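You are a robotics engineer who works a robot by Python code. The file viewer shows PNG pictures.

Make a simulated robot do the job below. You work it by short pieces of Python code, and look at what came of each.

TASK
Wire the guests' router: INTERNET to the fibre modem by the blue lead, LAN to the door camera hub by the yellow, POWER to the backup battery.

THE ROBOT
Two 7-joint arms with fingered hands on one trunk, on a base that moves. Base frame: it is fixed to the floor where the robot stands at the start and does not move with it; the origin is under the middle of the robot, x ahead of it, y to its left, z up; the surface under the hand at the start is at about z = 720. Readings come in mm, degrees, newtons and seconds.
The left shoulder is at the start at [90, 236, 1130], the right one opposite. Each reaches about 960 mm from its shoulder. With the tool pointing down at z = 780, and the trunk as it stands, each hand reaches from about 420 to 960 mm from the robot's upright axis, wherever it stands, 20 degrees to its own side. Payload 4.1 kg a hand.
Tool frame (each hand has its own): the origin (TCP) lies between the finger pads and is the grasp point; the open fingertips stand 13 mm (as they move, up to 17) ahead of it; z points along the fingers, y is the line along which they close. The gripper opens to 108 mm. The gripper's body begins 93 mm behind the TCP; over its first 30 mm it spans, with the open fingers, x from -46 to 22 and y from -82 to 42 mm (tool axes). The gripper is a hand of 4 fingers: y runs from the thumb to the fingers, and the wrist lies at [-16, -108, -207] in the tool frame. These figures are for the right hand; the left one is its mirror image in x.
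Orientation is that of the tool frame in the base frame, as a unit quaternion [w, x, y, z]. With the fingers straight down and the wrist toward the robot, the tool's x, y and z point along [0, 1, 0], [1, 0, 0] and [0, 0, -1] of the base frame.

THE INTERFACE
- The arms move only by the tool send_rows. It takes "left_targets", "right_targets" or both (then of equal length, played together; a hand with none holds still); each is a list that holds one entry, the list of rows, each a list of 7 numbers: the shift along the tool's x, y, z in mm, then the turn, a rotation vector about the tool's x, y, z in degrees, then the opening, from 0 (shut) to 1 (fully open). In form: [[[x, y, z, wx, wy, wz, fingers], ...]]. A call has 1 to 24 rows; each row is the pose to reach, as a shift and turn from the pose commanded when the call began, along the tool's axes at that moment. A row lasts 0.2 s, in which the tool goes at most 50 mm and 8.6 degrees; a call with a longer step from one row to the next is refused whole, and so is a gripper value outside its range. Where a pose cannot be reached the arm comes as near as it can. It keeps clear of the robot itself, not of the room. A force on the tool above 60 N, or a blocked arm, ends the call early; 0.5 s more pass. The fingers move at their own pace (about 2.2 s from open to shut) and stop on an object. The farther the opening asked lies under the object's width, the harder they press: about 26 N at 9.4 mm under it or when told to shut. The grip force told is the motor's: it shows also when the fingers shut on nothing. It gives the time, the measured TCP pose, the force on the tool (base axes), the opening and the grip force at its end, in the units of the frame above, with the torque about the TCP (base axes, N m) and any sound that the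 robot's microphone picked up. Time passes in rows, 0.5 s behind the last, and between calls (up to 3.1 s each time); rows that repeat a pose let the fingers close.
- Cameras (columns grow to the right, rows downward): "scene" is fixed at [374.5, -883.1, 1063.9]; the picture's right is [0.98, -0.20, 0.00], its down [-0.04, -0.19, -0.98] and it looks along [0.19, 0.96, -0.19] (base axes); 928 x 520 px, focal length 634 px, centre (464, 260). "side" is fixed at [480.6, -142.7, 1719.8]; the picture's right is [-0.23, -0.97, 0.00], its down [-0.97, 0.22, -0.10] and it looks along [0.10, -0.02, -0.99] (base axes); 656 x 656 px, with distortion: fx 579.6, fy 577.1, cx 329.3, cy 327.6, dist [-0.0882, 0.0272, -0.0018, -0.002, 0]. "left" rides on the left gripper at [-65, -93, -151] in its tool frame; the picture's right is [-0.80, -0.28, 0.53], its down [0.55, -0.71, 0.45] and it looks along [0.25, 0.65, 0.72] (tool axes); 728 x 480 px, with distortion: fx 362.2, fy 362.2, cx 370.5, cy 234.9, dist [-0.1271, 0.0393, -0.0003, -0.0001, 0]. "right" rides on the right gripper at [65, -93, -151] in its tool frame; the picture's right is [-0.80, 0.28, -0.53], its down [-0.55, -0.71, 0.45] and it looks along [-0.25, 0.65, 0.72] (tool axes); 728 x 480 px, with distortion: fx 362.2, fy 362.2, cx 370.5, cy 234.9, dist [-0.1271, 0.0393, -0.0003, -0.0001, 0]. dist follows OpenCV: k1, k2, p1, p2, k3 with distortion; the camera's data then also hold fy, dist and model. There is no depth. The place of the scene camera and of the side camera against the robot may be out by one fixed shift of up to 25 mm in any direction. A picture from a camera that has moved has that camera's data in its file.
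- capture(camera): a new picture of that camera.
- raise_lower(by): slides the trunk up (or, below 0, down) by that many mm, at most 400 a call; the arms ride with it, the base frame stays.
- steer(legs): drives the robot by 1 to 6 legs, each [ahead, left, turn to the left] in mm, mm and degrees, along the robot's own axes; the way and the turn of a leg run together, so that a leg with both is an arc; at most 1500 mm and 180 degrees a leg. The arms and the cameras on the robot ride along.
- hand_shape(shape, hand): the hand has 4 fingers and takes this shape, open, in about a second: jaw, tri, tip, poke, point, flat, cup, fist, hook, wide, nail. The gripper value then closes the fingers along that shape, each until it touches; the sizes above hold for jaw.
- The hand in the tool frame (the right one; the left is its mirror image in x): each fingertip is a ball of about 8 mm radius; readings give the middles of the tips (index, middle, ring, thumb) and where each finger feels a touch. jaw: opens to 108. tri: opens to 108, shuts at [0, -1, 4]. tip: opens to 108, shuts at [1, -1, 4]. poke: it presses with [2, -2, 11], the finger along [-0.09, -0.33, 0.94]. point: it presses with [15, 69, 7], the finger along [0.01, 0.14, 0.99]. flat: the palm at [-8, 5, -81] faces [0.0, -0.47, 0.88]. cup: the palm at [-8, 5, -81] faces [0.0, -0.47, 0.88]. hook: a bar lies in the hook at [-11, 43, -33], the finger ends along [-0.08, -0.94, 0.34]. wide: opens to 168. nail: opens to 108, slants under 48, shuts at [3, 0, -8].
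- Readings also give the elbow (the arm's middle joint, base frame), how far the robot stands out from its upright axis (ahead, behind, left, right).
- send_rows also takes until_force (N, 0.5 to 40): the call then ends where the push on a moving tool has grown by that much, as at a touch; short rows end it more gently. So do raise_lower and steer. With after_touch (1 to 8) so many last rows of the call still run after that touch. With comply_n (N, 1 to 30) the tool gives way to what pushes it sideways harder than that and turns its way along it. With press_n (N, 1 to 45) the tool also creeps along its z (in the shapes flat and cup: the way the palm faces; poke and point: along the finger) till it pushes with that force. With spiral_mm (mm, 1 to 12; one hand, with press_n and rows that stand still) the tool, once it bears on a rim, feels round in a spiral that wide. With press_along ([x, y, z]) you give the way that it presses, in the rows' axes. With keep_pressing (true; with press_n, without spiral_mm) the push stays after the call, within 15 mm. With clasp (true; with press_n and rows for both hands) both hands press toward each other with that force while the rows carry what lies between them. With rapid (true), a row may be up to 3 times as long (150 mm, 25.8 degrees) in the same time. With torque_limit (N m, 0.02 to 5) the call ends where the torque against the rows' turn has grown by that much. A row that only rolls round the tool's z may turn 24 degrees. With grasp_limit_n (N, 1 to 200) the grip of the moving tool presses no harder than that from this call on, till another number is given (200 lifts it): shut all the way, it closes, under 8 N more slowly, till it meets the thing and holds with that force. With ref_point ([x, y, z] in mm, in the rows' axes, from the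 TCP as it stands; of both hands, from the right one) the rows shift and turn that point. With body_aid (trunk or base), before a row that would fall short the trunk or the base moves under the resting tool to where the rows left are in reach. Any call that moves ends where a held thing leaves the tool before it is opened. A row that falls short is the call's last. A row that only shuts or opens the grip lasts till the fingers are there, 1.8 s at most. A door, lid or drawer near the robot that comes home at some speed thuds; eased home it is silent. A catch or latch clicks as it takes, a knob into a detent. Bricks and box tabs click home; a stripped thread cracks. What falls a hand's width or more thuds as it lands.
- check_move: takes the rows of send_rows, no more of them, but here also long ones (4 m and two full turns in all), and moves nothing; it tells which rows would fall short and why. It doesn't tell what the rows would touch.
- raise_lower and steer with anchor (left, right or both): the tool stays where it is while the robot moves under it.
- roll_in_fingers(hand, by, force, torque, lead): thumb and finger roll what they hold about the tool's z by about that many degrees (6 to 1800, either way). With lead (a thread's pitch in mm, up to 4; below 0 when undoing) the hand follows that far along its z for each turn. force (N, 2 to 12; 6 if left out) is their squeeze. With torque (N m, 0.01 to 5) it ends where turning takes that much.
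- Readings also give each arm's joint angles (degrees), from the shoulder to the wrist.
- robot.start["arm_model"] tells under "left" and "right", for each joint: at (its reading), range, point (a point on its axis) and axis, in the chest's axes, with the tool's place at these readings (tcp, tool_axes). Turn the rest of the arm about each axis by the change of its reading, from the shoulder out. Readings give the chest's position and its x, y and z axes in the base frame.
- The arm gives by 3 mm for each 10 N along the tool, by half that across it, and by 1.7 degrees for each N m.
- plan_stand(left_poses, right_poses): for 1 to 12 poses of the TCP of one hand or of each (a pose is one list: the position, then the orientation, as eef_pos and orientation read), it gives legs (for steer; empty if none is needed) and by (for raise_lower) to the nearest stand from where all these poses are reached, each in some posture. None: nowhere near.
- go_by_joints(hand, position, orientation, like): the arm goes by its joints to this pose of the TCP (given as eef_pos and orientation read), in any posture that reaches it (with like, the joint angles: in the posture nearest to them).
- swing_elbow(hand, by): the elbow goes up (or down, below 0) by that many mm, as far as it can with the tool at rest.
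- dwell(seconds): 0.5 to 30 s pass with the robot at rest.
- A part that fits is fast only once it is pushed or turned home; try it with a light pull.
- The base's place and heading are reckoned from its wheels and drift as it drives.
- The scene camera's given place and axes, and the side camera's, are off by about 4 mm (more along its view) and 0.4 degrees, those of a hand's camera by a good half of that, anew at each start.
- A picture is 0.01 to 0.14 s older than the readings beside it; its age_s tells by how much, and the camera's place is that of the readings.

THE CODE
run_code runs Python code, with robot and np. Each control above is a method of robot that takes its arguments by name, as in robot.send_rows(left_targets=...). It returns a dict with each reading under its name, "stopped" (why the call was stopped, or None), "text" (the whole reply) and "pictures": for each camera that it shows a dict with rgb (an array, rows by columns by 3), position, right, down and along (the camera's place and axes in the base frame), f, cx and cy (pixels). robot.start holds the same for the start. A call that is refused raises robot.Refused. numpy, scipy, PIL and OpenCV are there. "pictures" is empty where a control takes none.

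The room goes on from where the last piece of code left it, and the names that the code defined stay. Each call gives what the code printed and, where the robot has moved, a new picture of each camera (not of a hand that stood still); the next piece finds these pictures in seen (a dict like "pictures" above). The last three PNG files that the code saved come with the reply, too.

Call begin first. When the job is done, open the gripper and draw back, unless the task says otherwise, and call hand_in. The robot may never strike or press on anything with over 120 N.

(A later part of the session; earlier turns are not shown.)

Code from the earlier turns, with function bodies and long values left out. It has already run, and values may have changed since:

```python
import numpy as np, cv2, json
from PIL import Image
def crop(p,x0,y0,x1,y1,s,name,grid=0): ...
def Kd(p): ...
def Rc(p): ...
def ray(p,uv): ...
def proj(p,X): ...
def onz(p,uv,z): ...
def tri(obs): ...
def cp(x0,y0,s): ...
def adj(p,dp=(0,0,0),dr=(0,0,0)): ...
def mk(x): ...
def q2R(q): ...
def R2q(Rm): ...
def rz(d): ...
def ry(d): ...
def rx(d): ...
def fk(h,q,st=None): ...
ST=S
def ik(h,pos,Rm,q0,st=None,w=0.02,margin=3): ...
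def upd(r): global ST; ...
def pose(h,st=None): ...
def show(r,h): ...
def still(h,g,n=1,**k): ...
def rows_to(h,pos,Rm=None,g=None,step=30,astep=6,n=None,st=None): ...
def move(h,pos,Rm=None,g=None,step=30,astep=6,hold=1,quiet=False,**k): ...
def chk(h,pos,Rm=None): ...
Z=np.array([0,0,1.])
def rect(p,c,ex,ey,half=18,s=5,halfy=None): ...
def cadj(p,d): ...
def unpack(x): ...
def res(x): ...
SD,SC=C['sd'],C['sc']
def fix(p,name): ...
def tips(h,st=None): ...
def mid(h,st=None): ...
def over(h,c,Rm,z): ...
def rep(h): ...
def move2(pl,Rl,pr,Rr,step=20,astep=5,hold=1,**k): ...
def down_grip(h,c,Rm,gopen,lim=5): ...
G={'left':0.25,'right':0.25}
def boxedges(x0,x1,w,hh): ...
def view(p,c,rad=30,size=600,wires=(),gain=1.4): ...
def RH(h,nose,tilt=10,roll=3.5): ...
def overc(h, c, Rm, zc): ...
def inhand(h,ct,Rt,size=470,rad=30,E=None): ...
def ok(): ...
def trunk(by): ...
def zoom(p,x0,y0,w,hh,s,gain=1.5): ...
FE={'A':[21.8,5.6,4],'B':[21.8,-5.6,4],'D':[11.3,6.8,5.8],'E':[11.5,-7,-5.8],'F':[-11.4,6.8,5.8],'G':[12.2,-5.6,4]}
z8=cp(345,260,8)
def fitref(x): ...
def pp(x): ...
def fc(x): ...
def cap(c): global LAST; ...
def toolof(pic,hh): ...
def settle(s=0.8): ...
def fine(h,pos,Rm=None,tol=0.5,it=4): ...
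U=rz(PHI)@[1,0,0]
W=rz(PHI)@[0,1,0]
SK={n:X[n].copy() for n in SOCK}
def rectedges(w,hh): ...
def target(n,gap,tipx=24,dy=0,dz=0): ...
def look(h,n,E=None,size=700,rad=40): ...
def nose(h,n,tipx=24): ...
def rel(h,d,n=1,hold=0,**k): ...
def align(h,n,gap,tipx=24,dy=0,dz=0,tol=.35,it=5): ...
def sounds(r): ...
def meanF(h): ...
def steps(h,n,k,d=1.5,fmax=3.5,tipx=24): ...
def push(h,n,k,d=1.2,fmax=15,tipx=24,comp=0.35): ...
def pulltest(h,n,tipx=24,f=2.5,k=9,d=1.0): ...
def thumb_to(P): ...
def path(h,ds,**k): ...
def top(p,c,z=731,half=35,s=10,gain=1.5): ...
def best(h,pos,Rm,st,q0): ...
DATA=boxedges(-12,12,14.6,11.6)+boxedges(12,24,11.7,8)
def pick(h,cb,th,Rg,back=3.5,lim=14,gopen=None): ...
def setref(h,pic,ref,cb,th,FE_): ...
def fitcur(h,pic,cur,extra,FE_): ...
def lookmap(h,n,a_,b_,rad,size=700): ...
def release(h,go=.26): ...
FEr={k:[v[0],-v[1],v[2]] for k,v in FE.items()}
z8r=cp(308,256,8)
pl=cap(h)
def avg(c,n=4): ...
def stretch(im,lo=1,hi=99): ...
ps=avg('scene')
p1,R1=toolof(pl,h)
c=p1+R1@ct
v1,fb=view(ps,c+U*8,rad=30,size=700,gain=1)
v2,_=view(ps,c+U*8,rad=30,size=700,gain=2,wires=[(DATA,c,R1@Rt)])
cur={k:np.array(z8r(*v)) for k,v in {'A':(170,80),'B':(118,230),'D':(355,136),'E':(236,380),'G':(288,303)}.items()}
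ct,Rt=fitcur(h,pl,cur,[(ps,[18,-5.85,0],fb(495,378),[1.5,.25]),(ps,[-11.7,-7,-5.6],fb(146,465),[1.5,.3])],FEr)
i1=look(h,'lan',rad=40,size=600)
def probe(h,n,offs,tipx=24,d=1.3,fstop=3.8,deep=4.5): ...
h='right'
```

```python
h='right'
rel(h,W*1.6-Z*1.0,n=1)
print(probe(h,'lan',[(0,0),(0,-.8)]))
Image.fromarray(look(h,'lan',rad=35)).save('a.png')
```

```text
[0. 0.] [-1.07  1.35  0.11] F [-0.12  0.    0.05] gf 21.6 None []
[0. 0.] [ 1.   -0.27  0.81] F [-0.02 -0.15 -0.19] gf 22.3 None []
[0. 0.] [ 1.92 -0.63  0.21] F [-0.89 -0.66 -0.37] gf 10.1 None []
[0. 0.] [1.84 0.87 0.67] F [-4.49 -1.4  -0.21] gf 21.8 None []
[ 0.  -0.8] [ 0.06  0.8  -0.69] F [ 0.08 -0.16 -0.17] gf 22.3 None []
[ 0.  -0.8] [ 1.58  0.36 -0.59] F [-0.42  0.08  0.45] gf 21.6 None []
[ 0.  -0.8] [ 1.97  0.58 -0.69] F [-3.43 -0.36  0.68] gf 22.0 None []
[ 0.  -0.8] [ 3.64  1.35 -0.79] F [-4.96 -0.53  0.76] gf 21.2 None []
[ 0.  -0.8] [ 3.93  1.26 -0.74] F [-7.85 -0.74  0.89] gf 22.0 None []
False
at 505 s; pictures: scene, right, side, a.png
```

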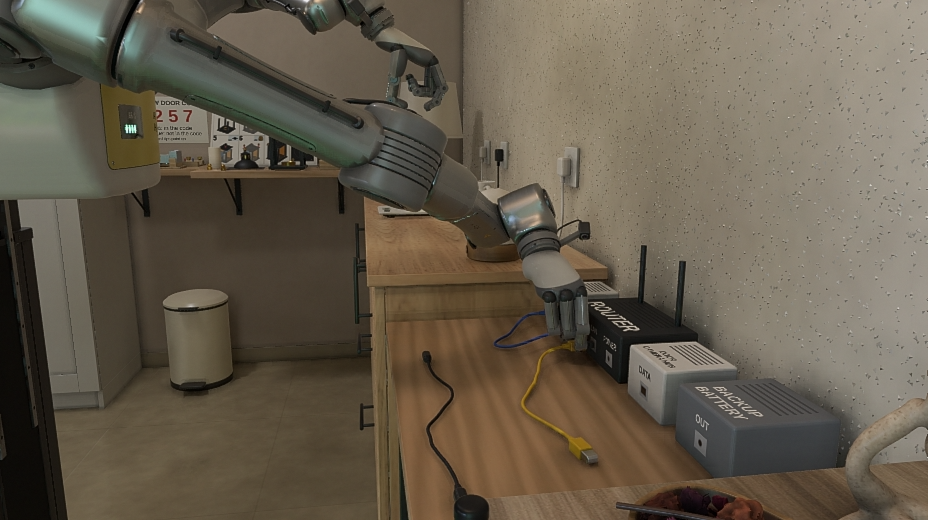

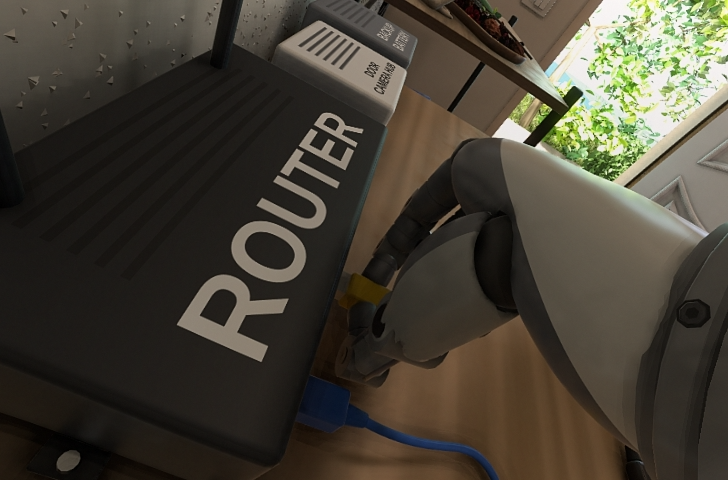

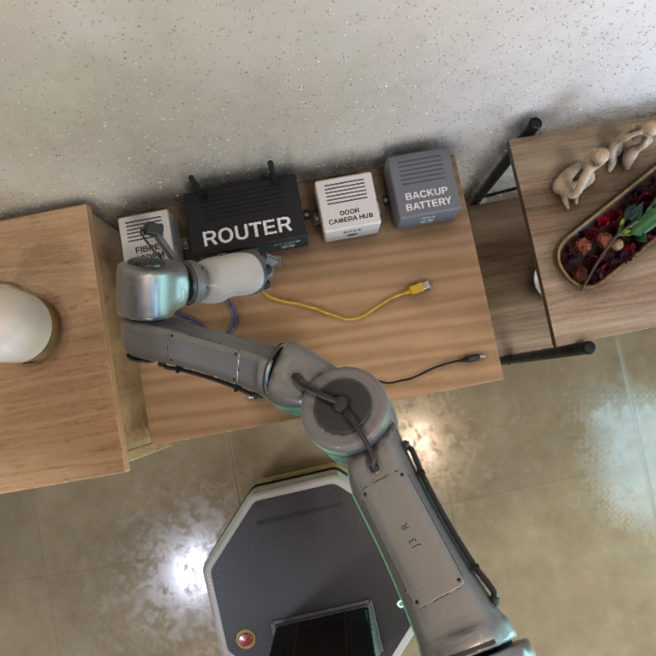

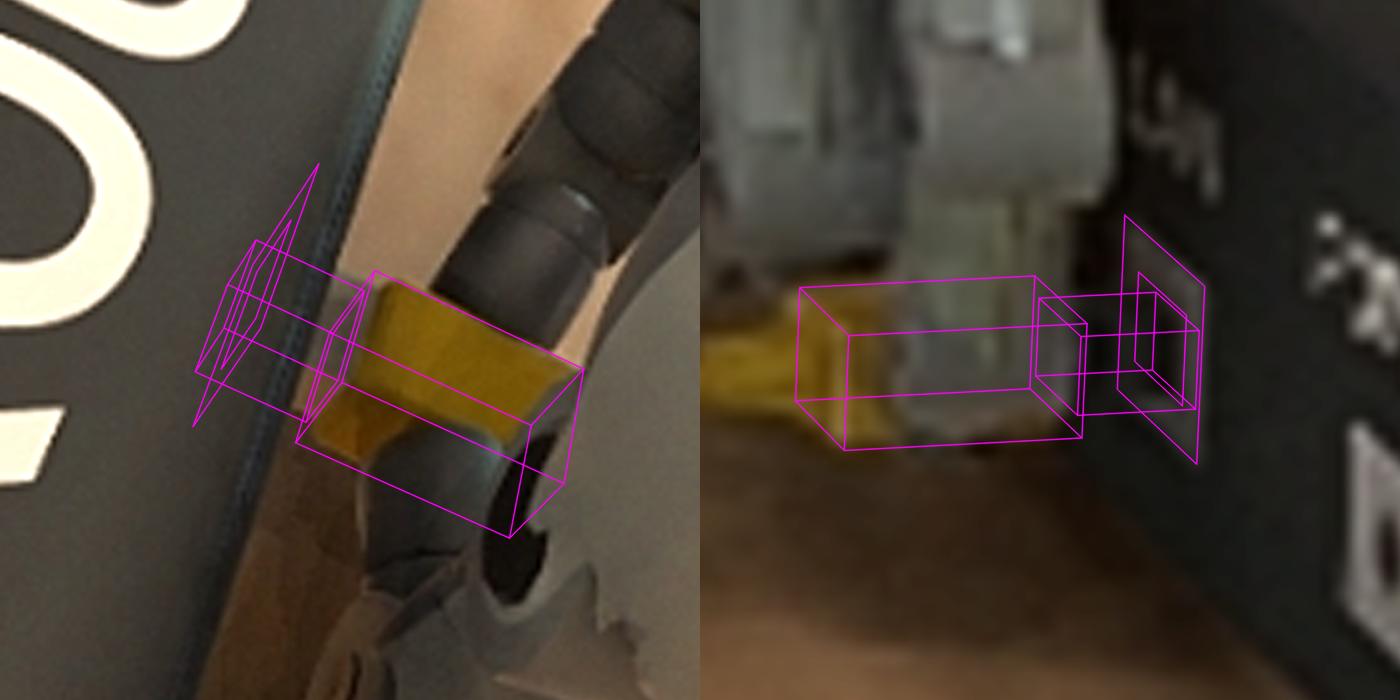

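```python
def twist(h,axis,deg,tipx=24,n=2,d=(0,0,0)):
    p,Rm=pose(h); w=Rm.T@np.array(axis)*deg; dd=Rm.T@np.array(d,float)
    rp=ct+Rt@[tipx-2,0,0]
    rows=[[*map(float,dd*i/n),*map(float,w*i/n),float(G[h])] for i in range(1,n+1)]
    return upd(robot.send_rows(**{h+'_targets':[rows]},ref_point=[float(v) for v in rp]))
def st_(h,n,tag='',tipx=24):
    s=sounds(ST); settle(.9); print(tag,*nose(h,n,tipx),'F',meanF(h),'gf',ST[h+'_finger_force'],s+sounds(ST))
h='right'
rel(h,Z*.6,n=1); st_(h,'lan')
rel(h,U*3.0,n=3); st_(h,'lan')
for dr in (1.5,1.5,1.5):
    twist(h,U,dr); st_(h,'lan',dr)
    if -meanF(h)[0]<2: break
```

```text
[ 0.76  1.12 -0.94] [-0.04  0.23  0.21] F [ 0.01 -0.12  0.  ] gf 10.7 []
 [ 3.44  1.63 -0.24] [-0.04  0.23  0.21] F [-4.52 -0.41 -0.42] gf 22.2 []
1.5 [ 5.26  0.71 -0.05] [1.12 0.09 0.07] F [-2.35 -1.79 -1.27] gf 21.8 []
1.5 [ 4.98  0.89 -0.08] [2.94 0.44 0.31] F [ 2.06 -0.65 -1.17] gf 20.0 []
at 513 s; pictures: scene, right, side
```

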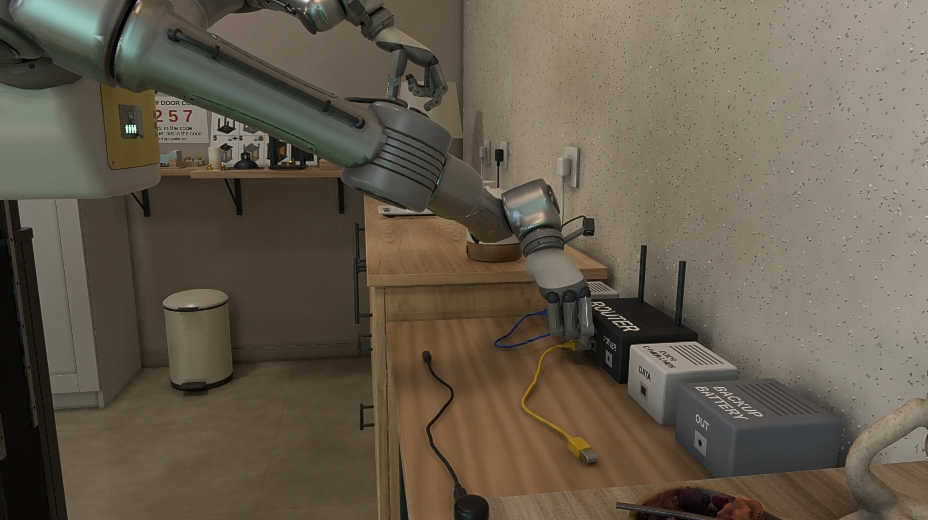

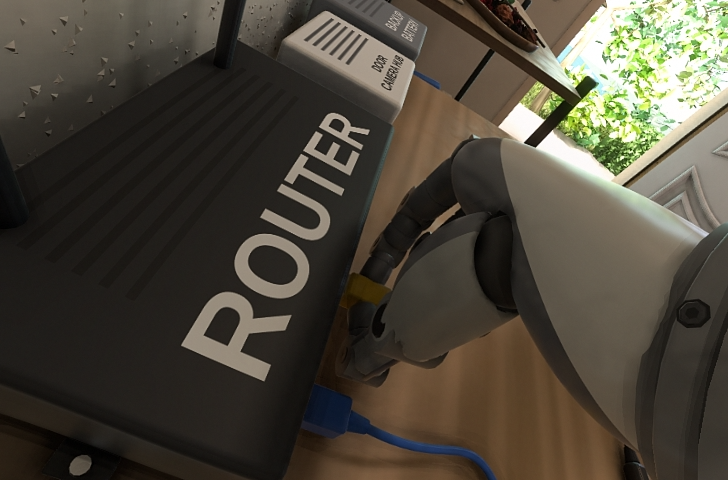

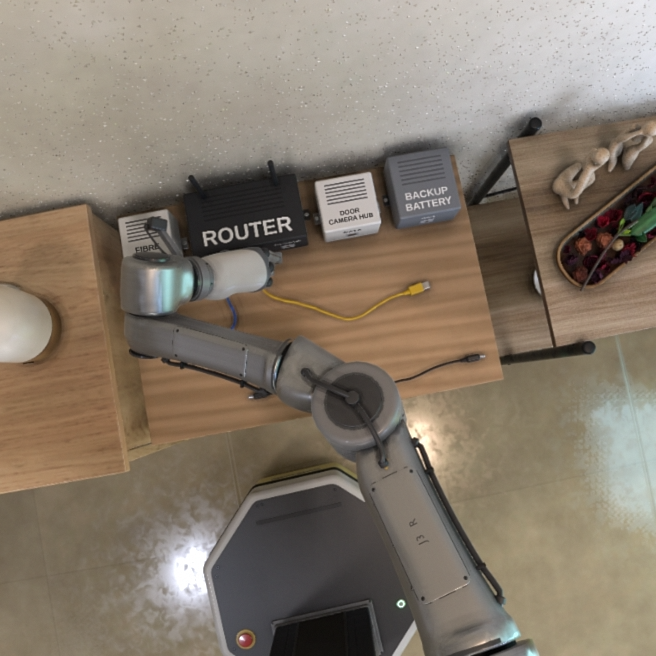

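```python
h='right'
push(h,'lan',14,d=1.3,fmax=18)
print(ST.get('right_touch'))
Image.fromarray(look(h,'lan',rad=35)).save('a.png')
```

```text
[ 6.71  2.34 -1.03] [2.82 0.33 0.42] F [ 0.06 -0.59 -0.42] w 10.5 gf 22.4 None []
[ 6.89  0.54 -2.23] [2.82 0.33 0.42] F [-2.59  1.76 -0.05] w 10.2 gf 22.2 None []
[ 8.47  0.95 -0.03] [2.83 0.33 0.31] F [-3.21  1.24  0.14] w 10.4 gf 21.6 None []
[10.35  1.63 -1.23] [2.83 0.33 0.31] F [-5.51  0.64  0.35] w 10.4 gf 21.8 None []
[10.75  1.75 -1.18] [2.83 0.44 0.3 ] F [-6.82  0.32 -0.35] w 10.4 gf 21.9 None []
[10.47  1.37 -1.58] [2.95 0.44 0.19] F [-8.71 -0.38  0.46] w 10.5 gf 22.2 None []
[11.17  1.45 -1.68] [2.85 0.43 0.07] F [-10.86  -1.39   0.57] w 10.5 gf 21.8 None []
[13.06  1.58 -0.68] [2.95 0.44 0.19] F [-8.87 -0.71  0.09] w 10.4 gf 22.5 None []
[13.    0.67 -1.18] [2.95 0.44 0.19] F [-8.95 -0.09 -0.07] w 10.5 gf 22.2 None ['heard: snap']
[[3.8, 8.1, -7.9], None, None, [2.4, -7.0, -9.0]]
at 530 s; pictures: scene, right, side, a.png
```

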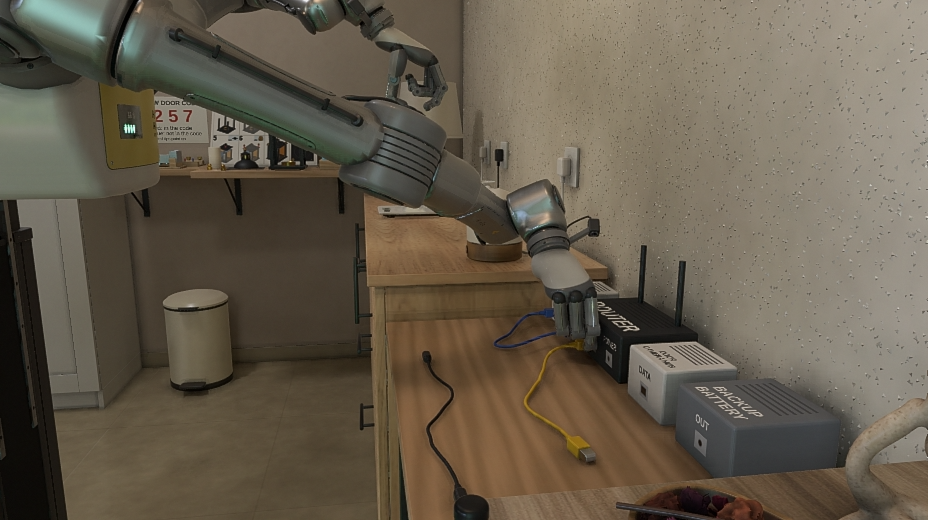

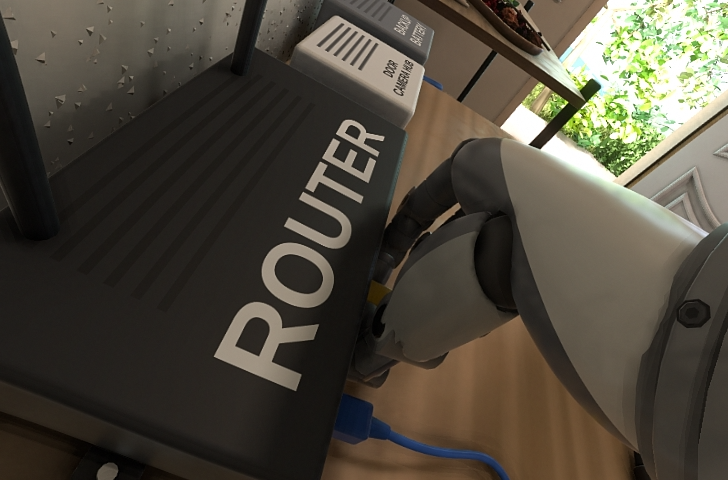

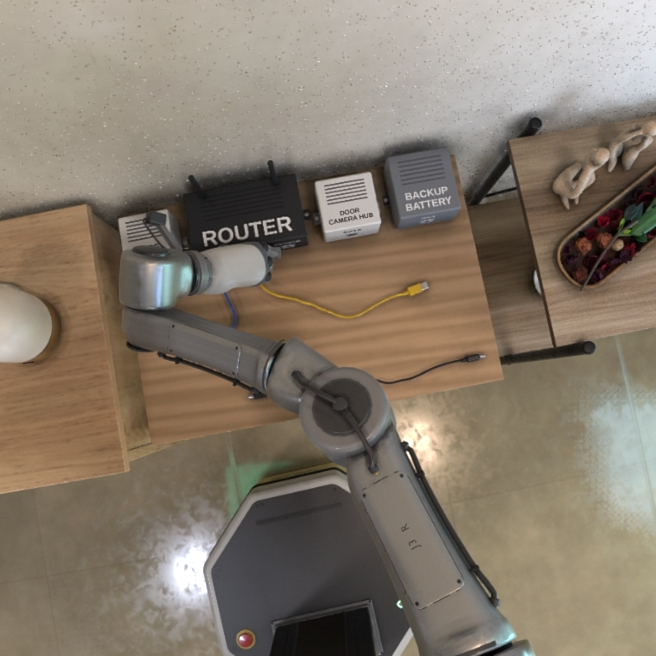

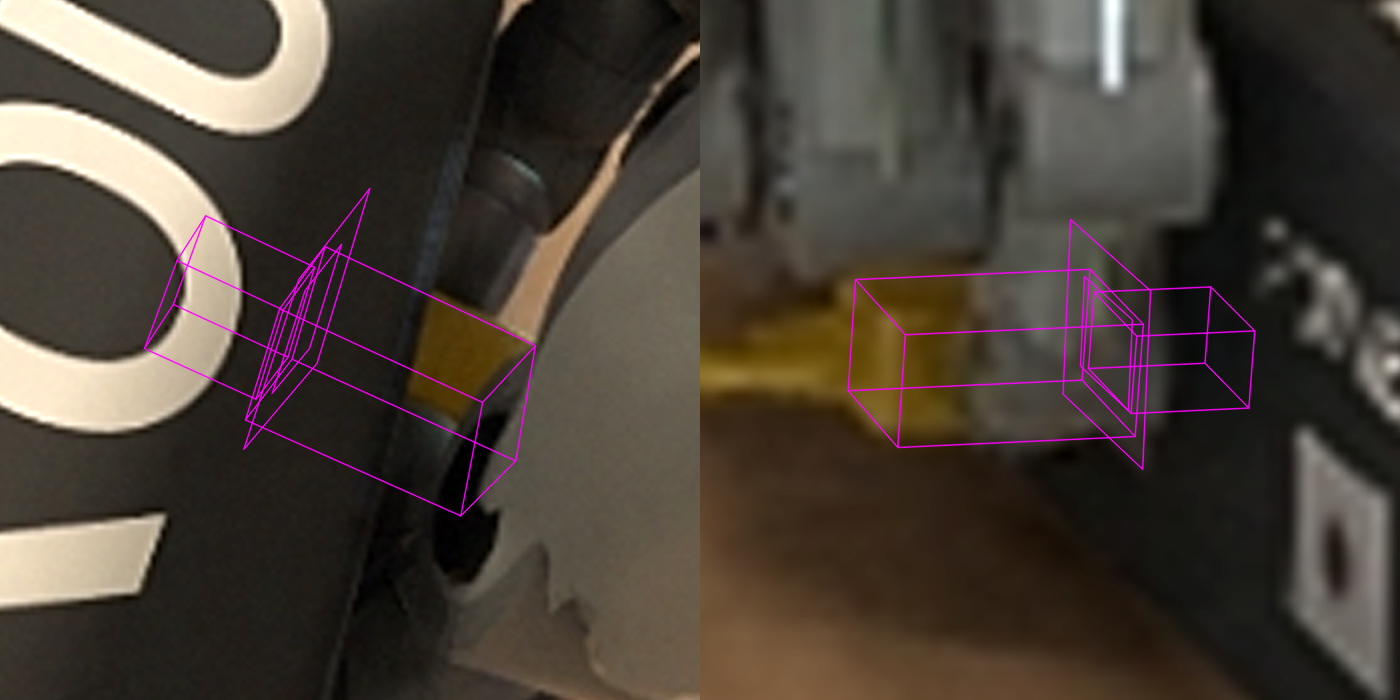

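```python
h='right'
held=pulltest(h,'lan',f=2.0,d=.8,k=10); print(held)
if held:
    release(h,go=.19)
    G[h]=.26
    move(h,[620,-150,840],RH(h,45),step=15); ok()
    move(h,[600,-370,830],RH(h,90),step=20); ok(); settle()
```

```text
[13.    0.67 -1.18] F [-8.55  0.11  0.21] gf 21.6 None []
[12.81  0.67 -1.23] F [-4.98 -0.37 -0.29] gf 21.5 None []
[13.    0.88 -1.53] F [-4.08  0.09  0.99] gf 22.2 None []
[12.88  1.13 -1.08] F [-2.54 -0.32 -1.57] gf 22.3 None []
[12.5   0.72 -1.18] F [1.88 0.86 0.01] gf 21.9 None []
[13.05  1.94  0.02] F [ 3.15 -0.38  0.48] gf 21.9 None []
True
unloaded [ 0.65 -0.22 -0.1 ] []
t 544.3 stop None pos [715.4, -68.7, 736.2] F [-0.4, -0.1, -0.3] M [-0.03, -0.03, 0.02] w 19.6 gf 0.1
   tips [2.2, 19.6, -6.8] [1.2, -18.0, -8.7] touch [None, None, None, [-2.7, -51.0, -19.2]] []
t 545.7 stop None pos [709.1, -67.4, 761.2] F [0.3, 0.7, 0.2] M [0.05, -0.02, -0.05] w 19.6 gf 0.1
   tips [2.2, 19.6, -6.8] [0.8, -18.8, -8.3] touch None []
t 549.3 stop None pos [618.7, -149.9, 840.6] F [0.5, 0.2, -0.3] M [-0.03, -0.03, 0.0] w 28.0 gf 0.0
   err [ 1.3 -0.1 -0.6] [-0.04 -0.15  0.05]
t 552.6 stop None pos [601.2, -370.1, 830.5] F [0.1, 1.3, 0.1] M [0.03, 0.04, -0.01] w 28.0 gf 0.1
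   err [-1.2  0.1 -0.5] [-0.15 -0.   -0.02]
at 553 s; pictures: scene, right, side
```

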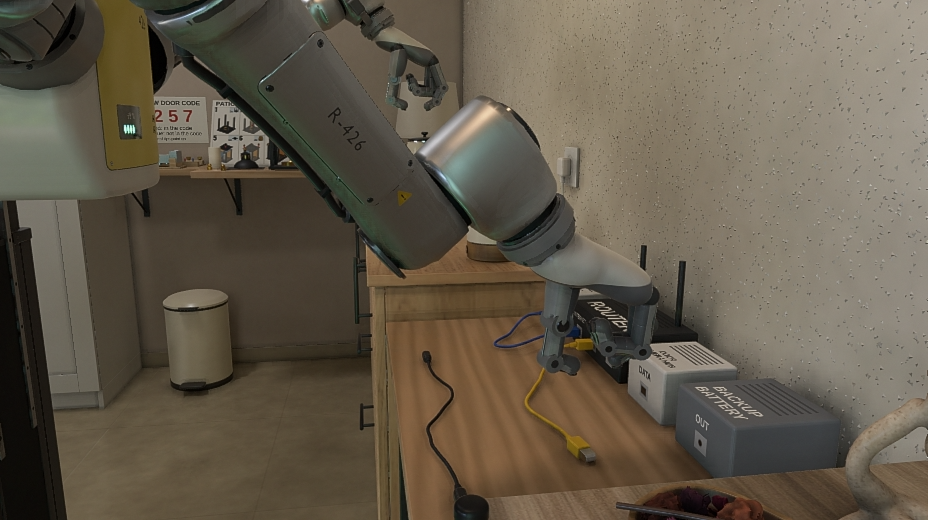

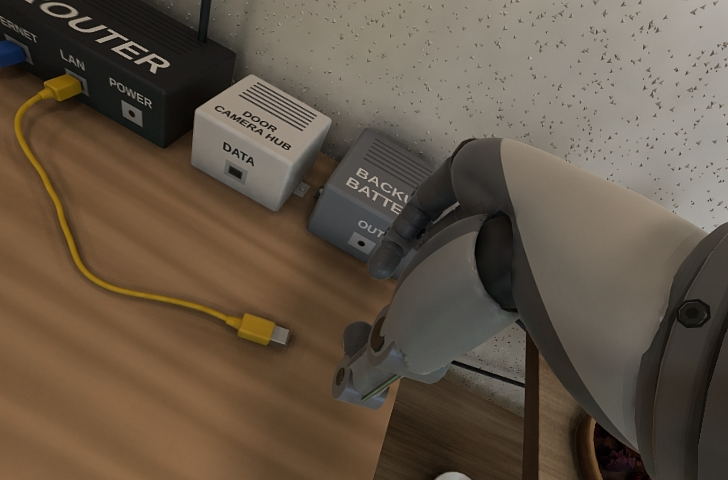

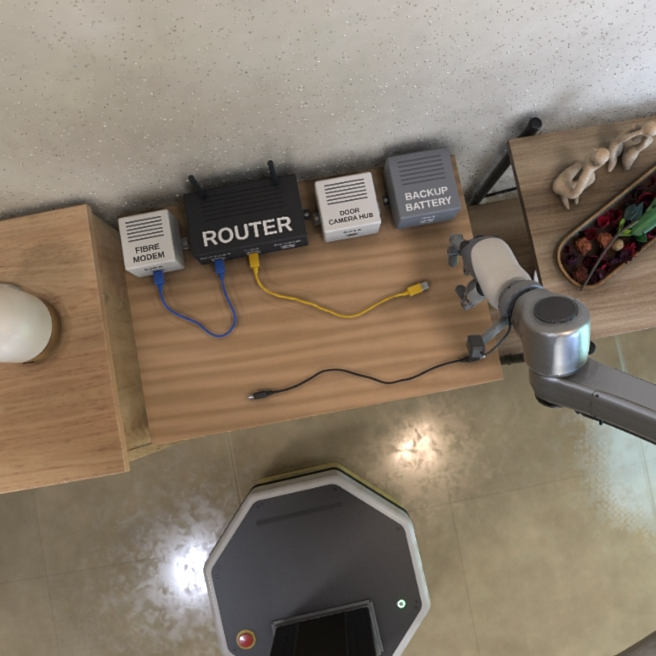

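```python
pY=cap('right'); im,ft=top(pY,[607,-322]); Image.fromarray(im).save('a.png')
h='right'
move(h,[560,-390,960],RH(h,90,0,0),step=25); ok()
move(h,[500,-400,1080],RH(h,90,0,0),step=25); ok()
print(ST['right_elbow'],ST['right_joint angles'],ST['left_elbow'],ST['stands out'])
r=upd(robot.steer(legs=[[0,-260,0]])); print(r['text'])
```

```text
t 555.3 stop None pos [559.9, -388.8, 958.8] F [-0.4, -0.6, 0.2] M [0.0, -0.03, -0.01] w 28.0 gf 0.1
   err [ 0.1 -1.2  1.2] [ 0.32 -0.   -0.  ]
t 557.2 stop None pos [500.2, -402.1, 1080.3] F [0.5, -0.6, 0.0] M [0.0, 0.02, -0.01] w 28.0 gf 0.0
   err [-0.2  2.1 -0.3] [-0.08 -0.08 -0.16]
[94.0, -600.2, 1296.2] [101.4, 111.1, -95.9, 140.7, 74.3, -58.0, 57.8] [189.1, 567.8, 1345.5] [583.0, 289.0, 646.0, 681.0]
clock: 559.7
left_eef_pos: [519.3, 29.4, 1081.2]
left_orientation: [0.0, 0.72, 0.694, 0.0]
left_force: [-0.6, 1.0, 0.0]
left_moment: [0.03, -0.01, 0.04]
left_width: 29.0
left_finger_force: 0.0
left_shape: nail
left_fingertips: [[-1.2, 21.2, -8.2], [8.7, -3.8, -51.7], [26.9, -7.2, -60.2], [-0.2, -22.2, -9.4]]
left_joint angles: [122.9, 94.9, -117.4, 143.9, 67.5, -58.5, 77.8]
left_elbow: [189.1, 306.2, 1345.0]
right_eef_pos: [498.1, -661.0, 1079.6]
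right_orientation: [-0.001, 0.708, 0.707, 0.001]
right_force: [-0.8, 0.6, -0.6]
right_moment: [0.02, -0.03, 0.02]
right_width: 28.0
right_finger_force: 0.0
right_shape: nail
right_fingertips: [[1.4, 22.1, -7.9], [-10.0, -5.3, -51.3], [-27.1, -8.3, -60.5], [0.1, -22.7, -8.1]]
right_joint angles: [101.3, 111.2, -96.0, 140.7, 74.4, -57.8, 57.7]
right_elbow: [92.3, -859.5, 1297.7]
trunk travel left (down, up): [-666.0, 274.0]
robot x, y, heading: [-0.5, -261.9, -0.2]
stands out: [583.0, 289.0, 646.0, 681.0]
chest position: [2.1, -258.3, 1160.2]
chest axes: [[1.0, -0.0013, -0.0025], [0.0013, 1.0, 0.0], [0.0025, 0.0, 1.0]]
at 560 s; pictures: scene, right, left, side, a.png
```

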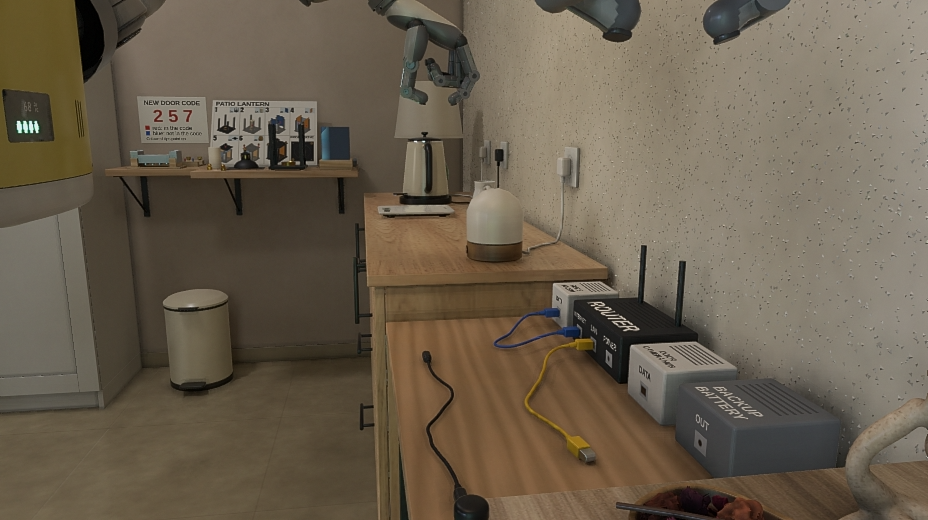

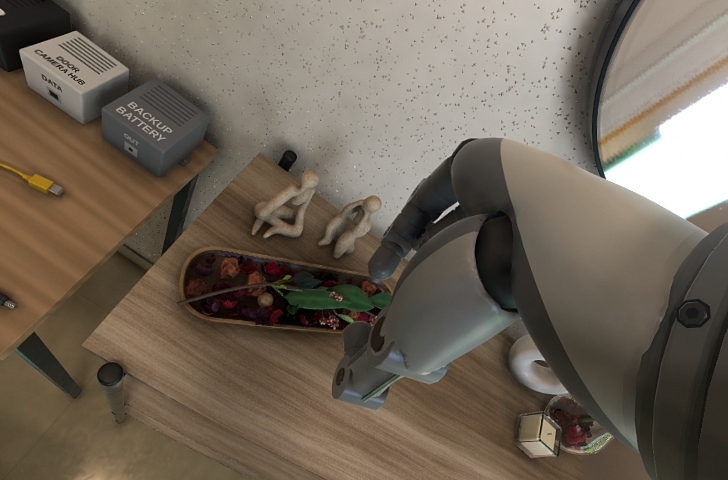

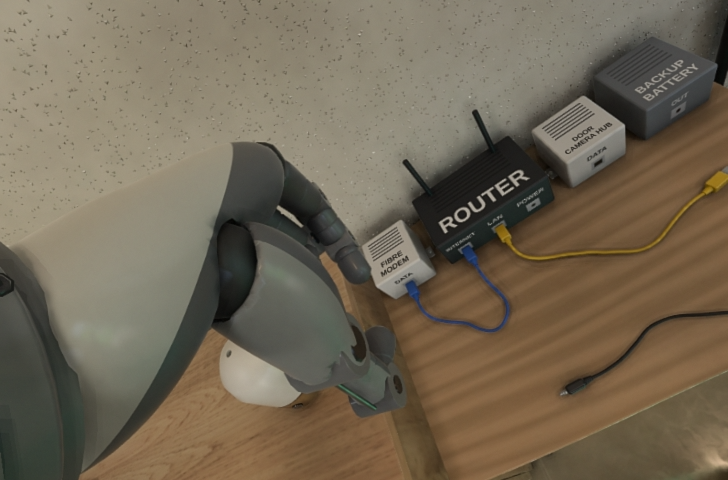

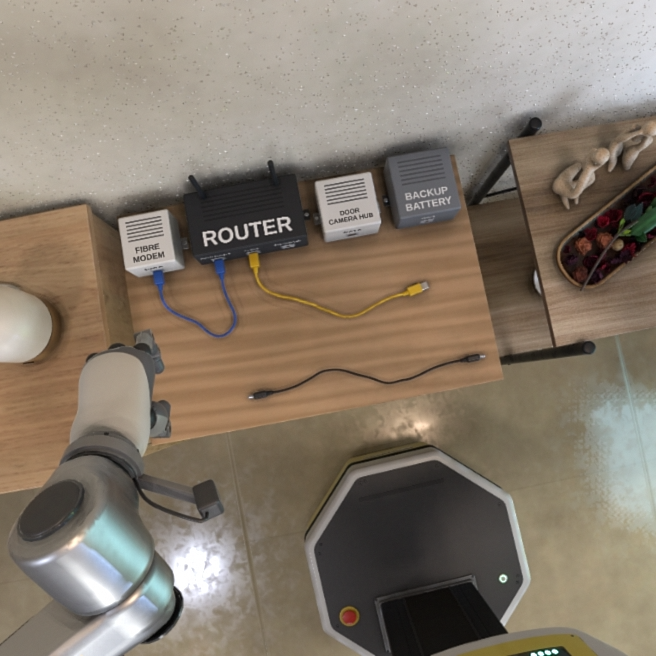

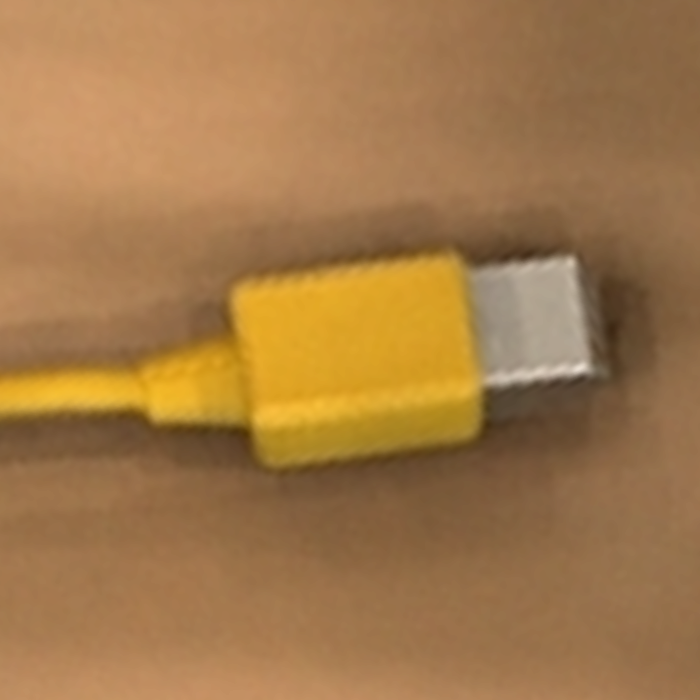

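```python
cbY=ft(356,335); thY=-82.7; print(cbY)
h='left'; G[h]=.26
move(h,[590,-150,900],RH(h,-90),step=25); ok(); print(ST['left_elbow'],ST['left_joint angles'])
upd(robot.swing_elbow(hand=h,by=1040-ST['left_elbow'][2])); print(ST['left_elbow'],ST['left_joint angles'])
Q={}
for i,(pos,n) in enumerate((([620,-120,810],-90),([630,-200,790],-80),([640,-230,800],-60),([600,-290,790],-80))):
    move(h,pos,RH(h,n),step=20,quiet=True); ok(); settle(); Q['L%d'%i]=cap(h)
print(ST['left_elbow'],ST['left_joint angles'])
Q['R0']=cap('right')
def inview(p,c):
    uv=proj(p,c); return 15<uv[0]<713 and 15<uv[1]<465 and (c-p['position'])@p['along']>0
def sockmont(Q,ns):
    rowsI=[]
    for n in ns:
        row=[]
        for v,p in Q.items():
            im=np.clip(rect(p,SK[n],-W,-Z,half=20,s=6)*1.6,0,255).astype(np.uint8) if inview(p,SK[n]) else np.zeros((240,240,3),np.uint8)
            cv2.line(im,(120,0),(120,20),(255,255,0),1);cv2.line(im,(0,120),(20,120),(255,255,0),1);cv2.putText(im,n+v,(0,235),0,.45,(0,255,0),1)
            row.append(im)
        rowsI.append(np.hstack(row))
    return np.vstack(rowsI)
Image.fromarray(sockmont(Q,['pow','hub','bat'])).save('a.png')
im,ft=top(Q['L3'],cbY); Image.fromarray(im).save('b.png')
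```

```text
[ 608.5 -322.6  731. ]
t 562.4 stop None pos [589.9, -149.3, 900.7] F [-0.1, -0.2, 0.4] M [0.0, -0.04, 0.01] w 29.0 gf 0.0
   err [ 0.1 -0.7 -0.7] [-0.19  0.01  0.09]
[394.8, 197.9, 1249.4] [93.1, 59.5, -114.2, 130.6, 26.0, -57.0, 123.0]
[355.0, 219.2, 1048.1] [52.6, 52.5, -63.8, 130.5, 29.5, -81.1, 89.7]
[385.5, 68.7, 944.1] [50.0, 24.8, -72.9, 108.8, 12.4, -89.8, 100.6]
at 573 s; pictures: scene, left, side, a.png, b.png
```

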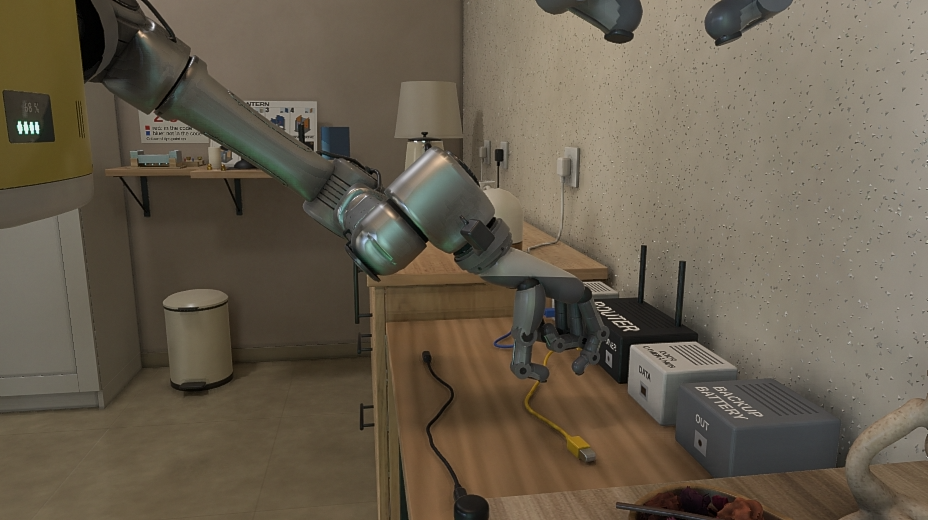

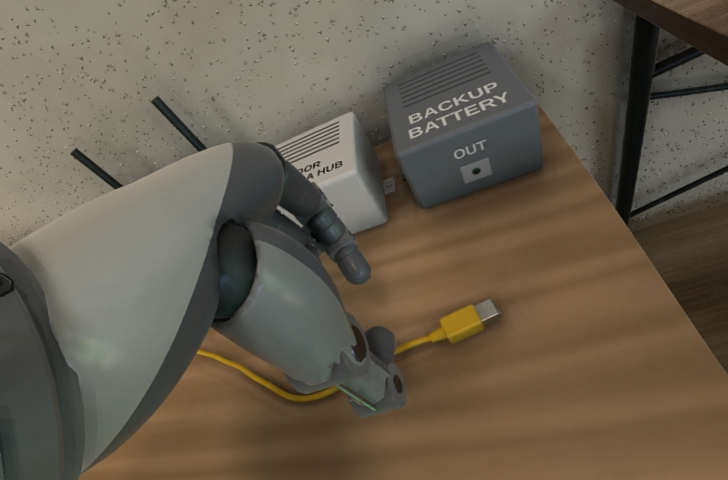

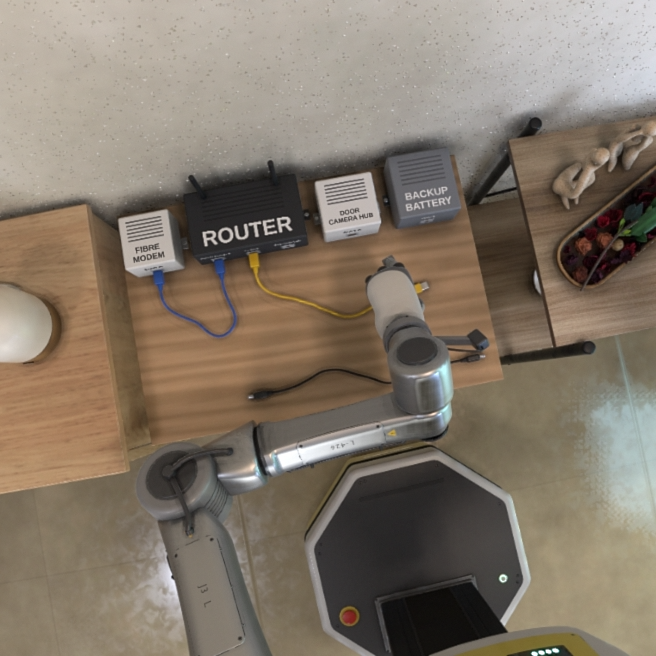

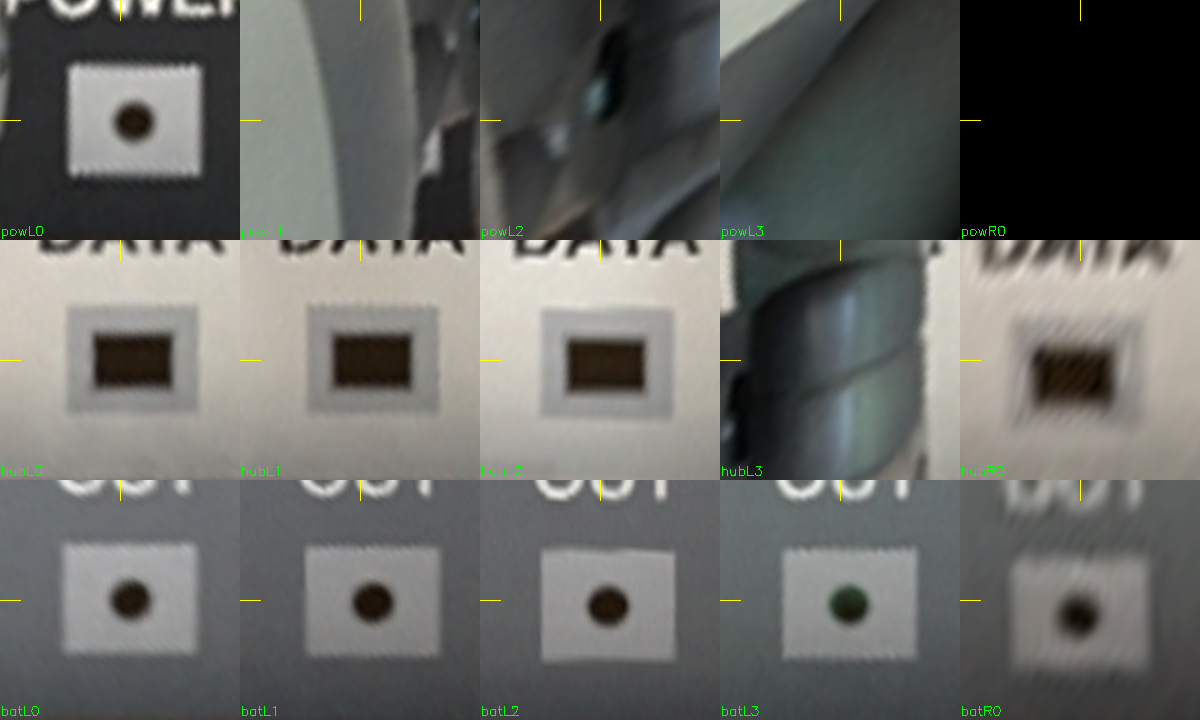

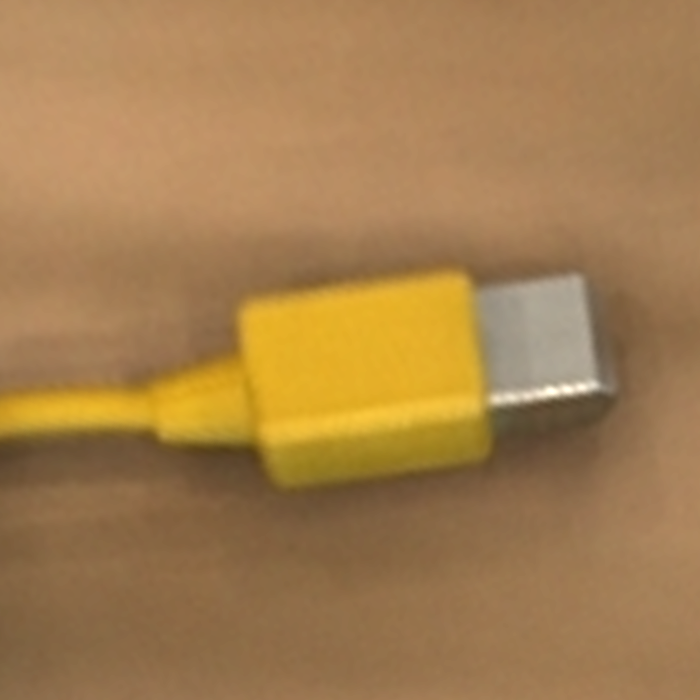

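```python
dW=np.array([-0.5,-1.7,0])
SK={n:v+dW for n,v in SK.items()}
SD=adj(SD,dW); SC=adj(SC,dW)
h='left'
cb=ft(363,353); cb[2]=725.8; th=-82.7; print(cb)
Rg=RH(h,th)
move(h,overc(h,cb-rz(th)@[3.5,0,0],Rg,760),Rg,step=10); ok(); settle(); print(ST['left_elbow'])
pick(h,cb,th,Rg)
pl0=cap(h); ps0=cap('scene')
Image.fromarray(np.hstack([zoom(pl0,345,260,88,66,8,1.5),view(ps0,cb,size=528)[0]])).save('a.png')
```

```text
[ 608.2 -323.9  725.8]
t 574.4 stop None pos [610.4, -322.2, 751.7] F [-0.2, -0.1, 0.7] M [-0.03, 0.02, 0.02] w 29.0 gf 0.1
   err [-1.51  1.07 -0.44] [ 0.07  0.02 -0.09]
[384.3, 40.1, 933.1]
t 580.3 stop None pos [608.0, -321.8, 721.3] F [0.5, 0.2, 2.9] M [0.03, 0.07, -0.01] w 28.3 gf 0.0
   tips [-1.2, 21.2, -8.2] [-0.2, -22.2, -9.4] touch [None, None, None, [5.1, -15.8, -0.6]] []
[[ 628.49 -318.91  730.78]
 [ 585.31 -323.29  729.31]]
t 582.9 stop None pos [608.2, -321.6, 719.0] F [-1.4, 1.0, 2.7] M [0.02, 0.02, -0.03] w 12.0 gf 5.1
   tips [-2.9, 13.1, -6.9] [-0.3, -15.0, -8.6] touch [[-2.4, 6.2, -7.2], None, None, [-0.3, -9.6, -5.4]] []
[[ 620.94 -321.63  727.09]
 [ 592.68 -322.42  726.59]]
t 584.6 stop None pos [608.0, -321.3, 719.2] F [-0.5, -0.8, 2.9] M [0.01, 0.02, 0.02] w 10.2 gf 13.9
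   tips [-2.8, 12.1, -7.9] [-1.2, -13.9, -9.1] touch [[-2.6, 7.4, -8.6], None, None, [0.8, -8.7, -5.8]] []
[[ 619.65 -321.2   728.19]
 [ 593.63 -322.78  727.5 ]]
at 585 s; pictures: scene, left, side, a.png
```

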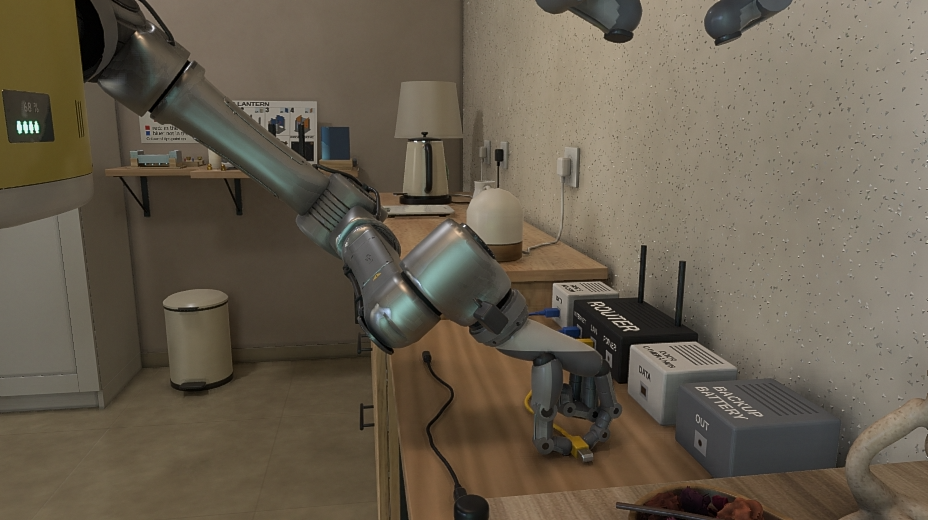

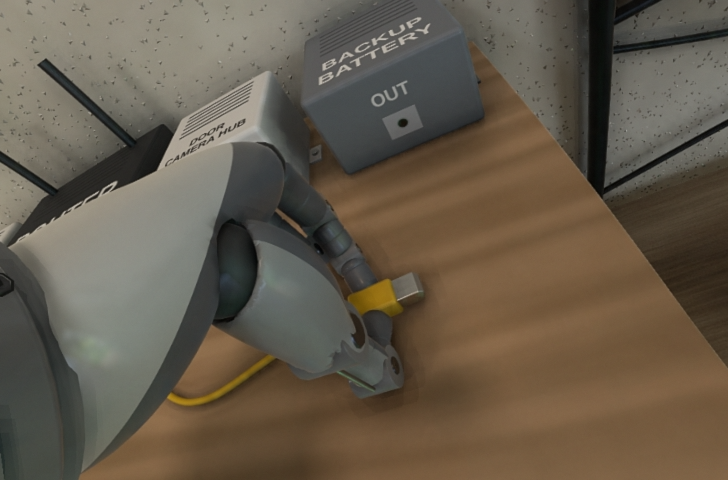

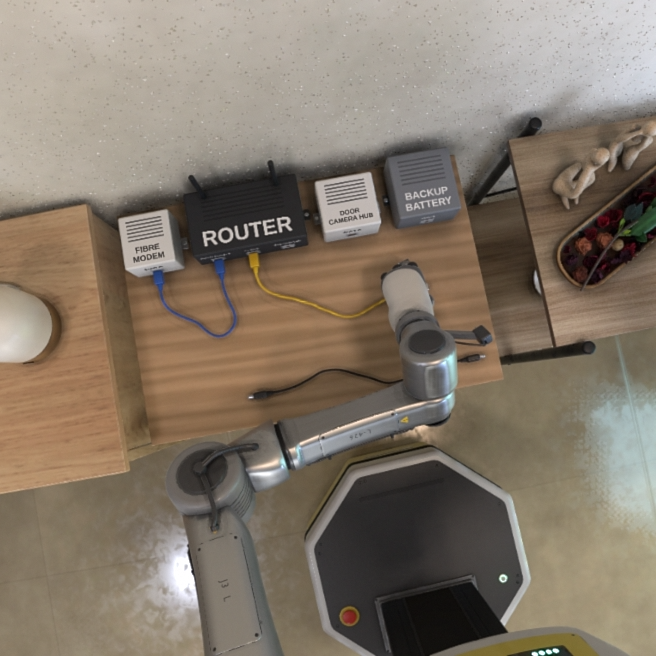

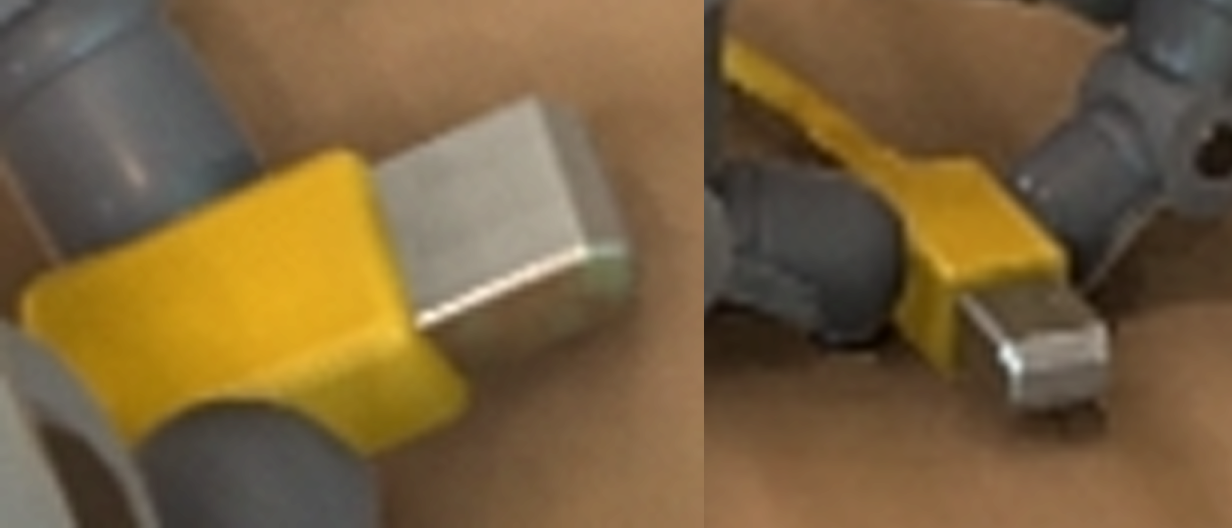

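```python
h='left'
ref={k:np.array(z8(*v)) for k,v in {'A':(535,95),'B':(587,250),'D':(340,149),'E':(468,398),'F':(20,305),'G':(417,325)}.items()}
ct0,Rt0,bias=setref(h,pl0,ref,cb,th,FE); ct,Rt=ct0,Rt0; print(ct0)
rel(h,Z*6,n=3,hold=1); rep(h); ok()
still(h,0,5,grasp_limit_n=22); rep(h); ok()
move(h,[612,-310,750],Rg,step=6); ok(); settle()
Image.fromarray(inhand(h,ct,Rt,size=600)).save('c.png')
move(h,[635,-270,750],RH(h,-42),step=6,astep=4); ok()
print(chk(h,*target('hub',40,dz=3)))
move(h,*target('hub',40,dz=3),step=6,astep=4); ok(); settle(); rep(h); print(ST['left_joint angles'],ST['left_elbow'])
pl=cap(h); ps=cap('scene')
Image.fromarray(np.hstack([zoom(pl0,345,260,88,66,8,1.5),zoom(pl,345,260,88,66,8,1.8)])).save('a.png')
Image.fromarray(look(h,'hub',rad=48)).save('b.png')
```

```text
ref [ 606.87 -325.61  -84.98] [-2.32  1.18 -1.78 -0.22  1.01 -0.2   1.28  1.45  0.81 -0.81  1.21 -1.16]
[-3.65 -1.88 -4.96]
t 585.7 stop None pos [607.4, -321.5, 724.1] F [0.1, -0.5, -0.2] M [0.01, -0.01, 0.01] w 10.1 gf 6.7
   tips [-2.6, 12.0, -7.3] [-1.2, -13.9, -9.1] touch [[-2.5, 7.0, -6.6], None, None, [-2.4, -8.2, -9.4]] []
t 586.8 stop None pos [607.3, -321.6, 724.0] F [0.4, 0.0, -0.5] M [-0.04, -0.03, -0.01] w 8.9 gf 9.9
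   tips [-2.6, 12.0, -7.3] [-1.2, -13.9, -9.1] touch [[-2.3, 7.0, -7.0], None, None, [-2.2, -8.6, -8.2]] []
t 588.1 stop None pos [612.0, -308.9, 751.4] F [0.0, 0.0, 0.2] M [-0.03, 0.02, -0.02] w 8.9 gf 9.9
   err [ 0.  -1.1 -1.4] [-0.2   0.11  0.3 ]
t 591.8 stop None pos [635.8, -271.1, 749.5] F [-0.7, 0.2, -0.4] M [-0.01, 0.01, -0.03] w 9.0 gf 9.9
   err [-0.8  1.1  0.5] [-0.26 -0.42 -0.06]
every row is in reach
left fingertips at the last pose, as now bent (base frame): [[656.0, -224.0, 750.0], [635.0, -241.0, 802.0], [615.0, -244.0, 806.0], [654.0, -250.0, 750.0]]
t 594.5 stop None pos [654.5, -234.5, 742.2] F [-0.4, -0.1, -0.7] M [0.02, -0.01, -0.01] w 9.1 gf 9.6
   err [ 0.34 -1.12 -0.79] [0.1  0.02 0.11]
t 595.3 stop None pos [654.5, -234.5, 742.2] F [0.5, 0.3, 0.0] M [-0.05, 0.02, -0.01] w 9.1 gf 10.1
   tips [-2.6, 12.0, -7.3] [-1.2, -13.9, -9.1] touch [[-2.5, 7.1, -7.0], None, None, [-2.3, -7.1, -8.1]] []
[63.6, 8.4, -77.4, 70.7, 44.2, -115.7, 165.0] [426.8, -63.7, 991.9]
at 595 s; pictures: scene, left, side, c.png, a.png, b.png
```

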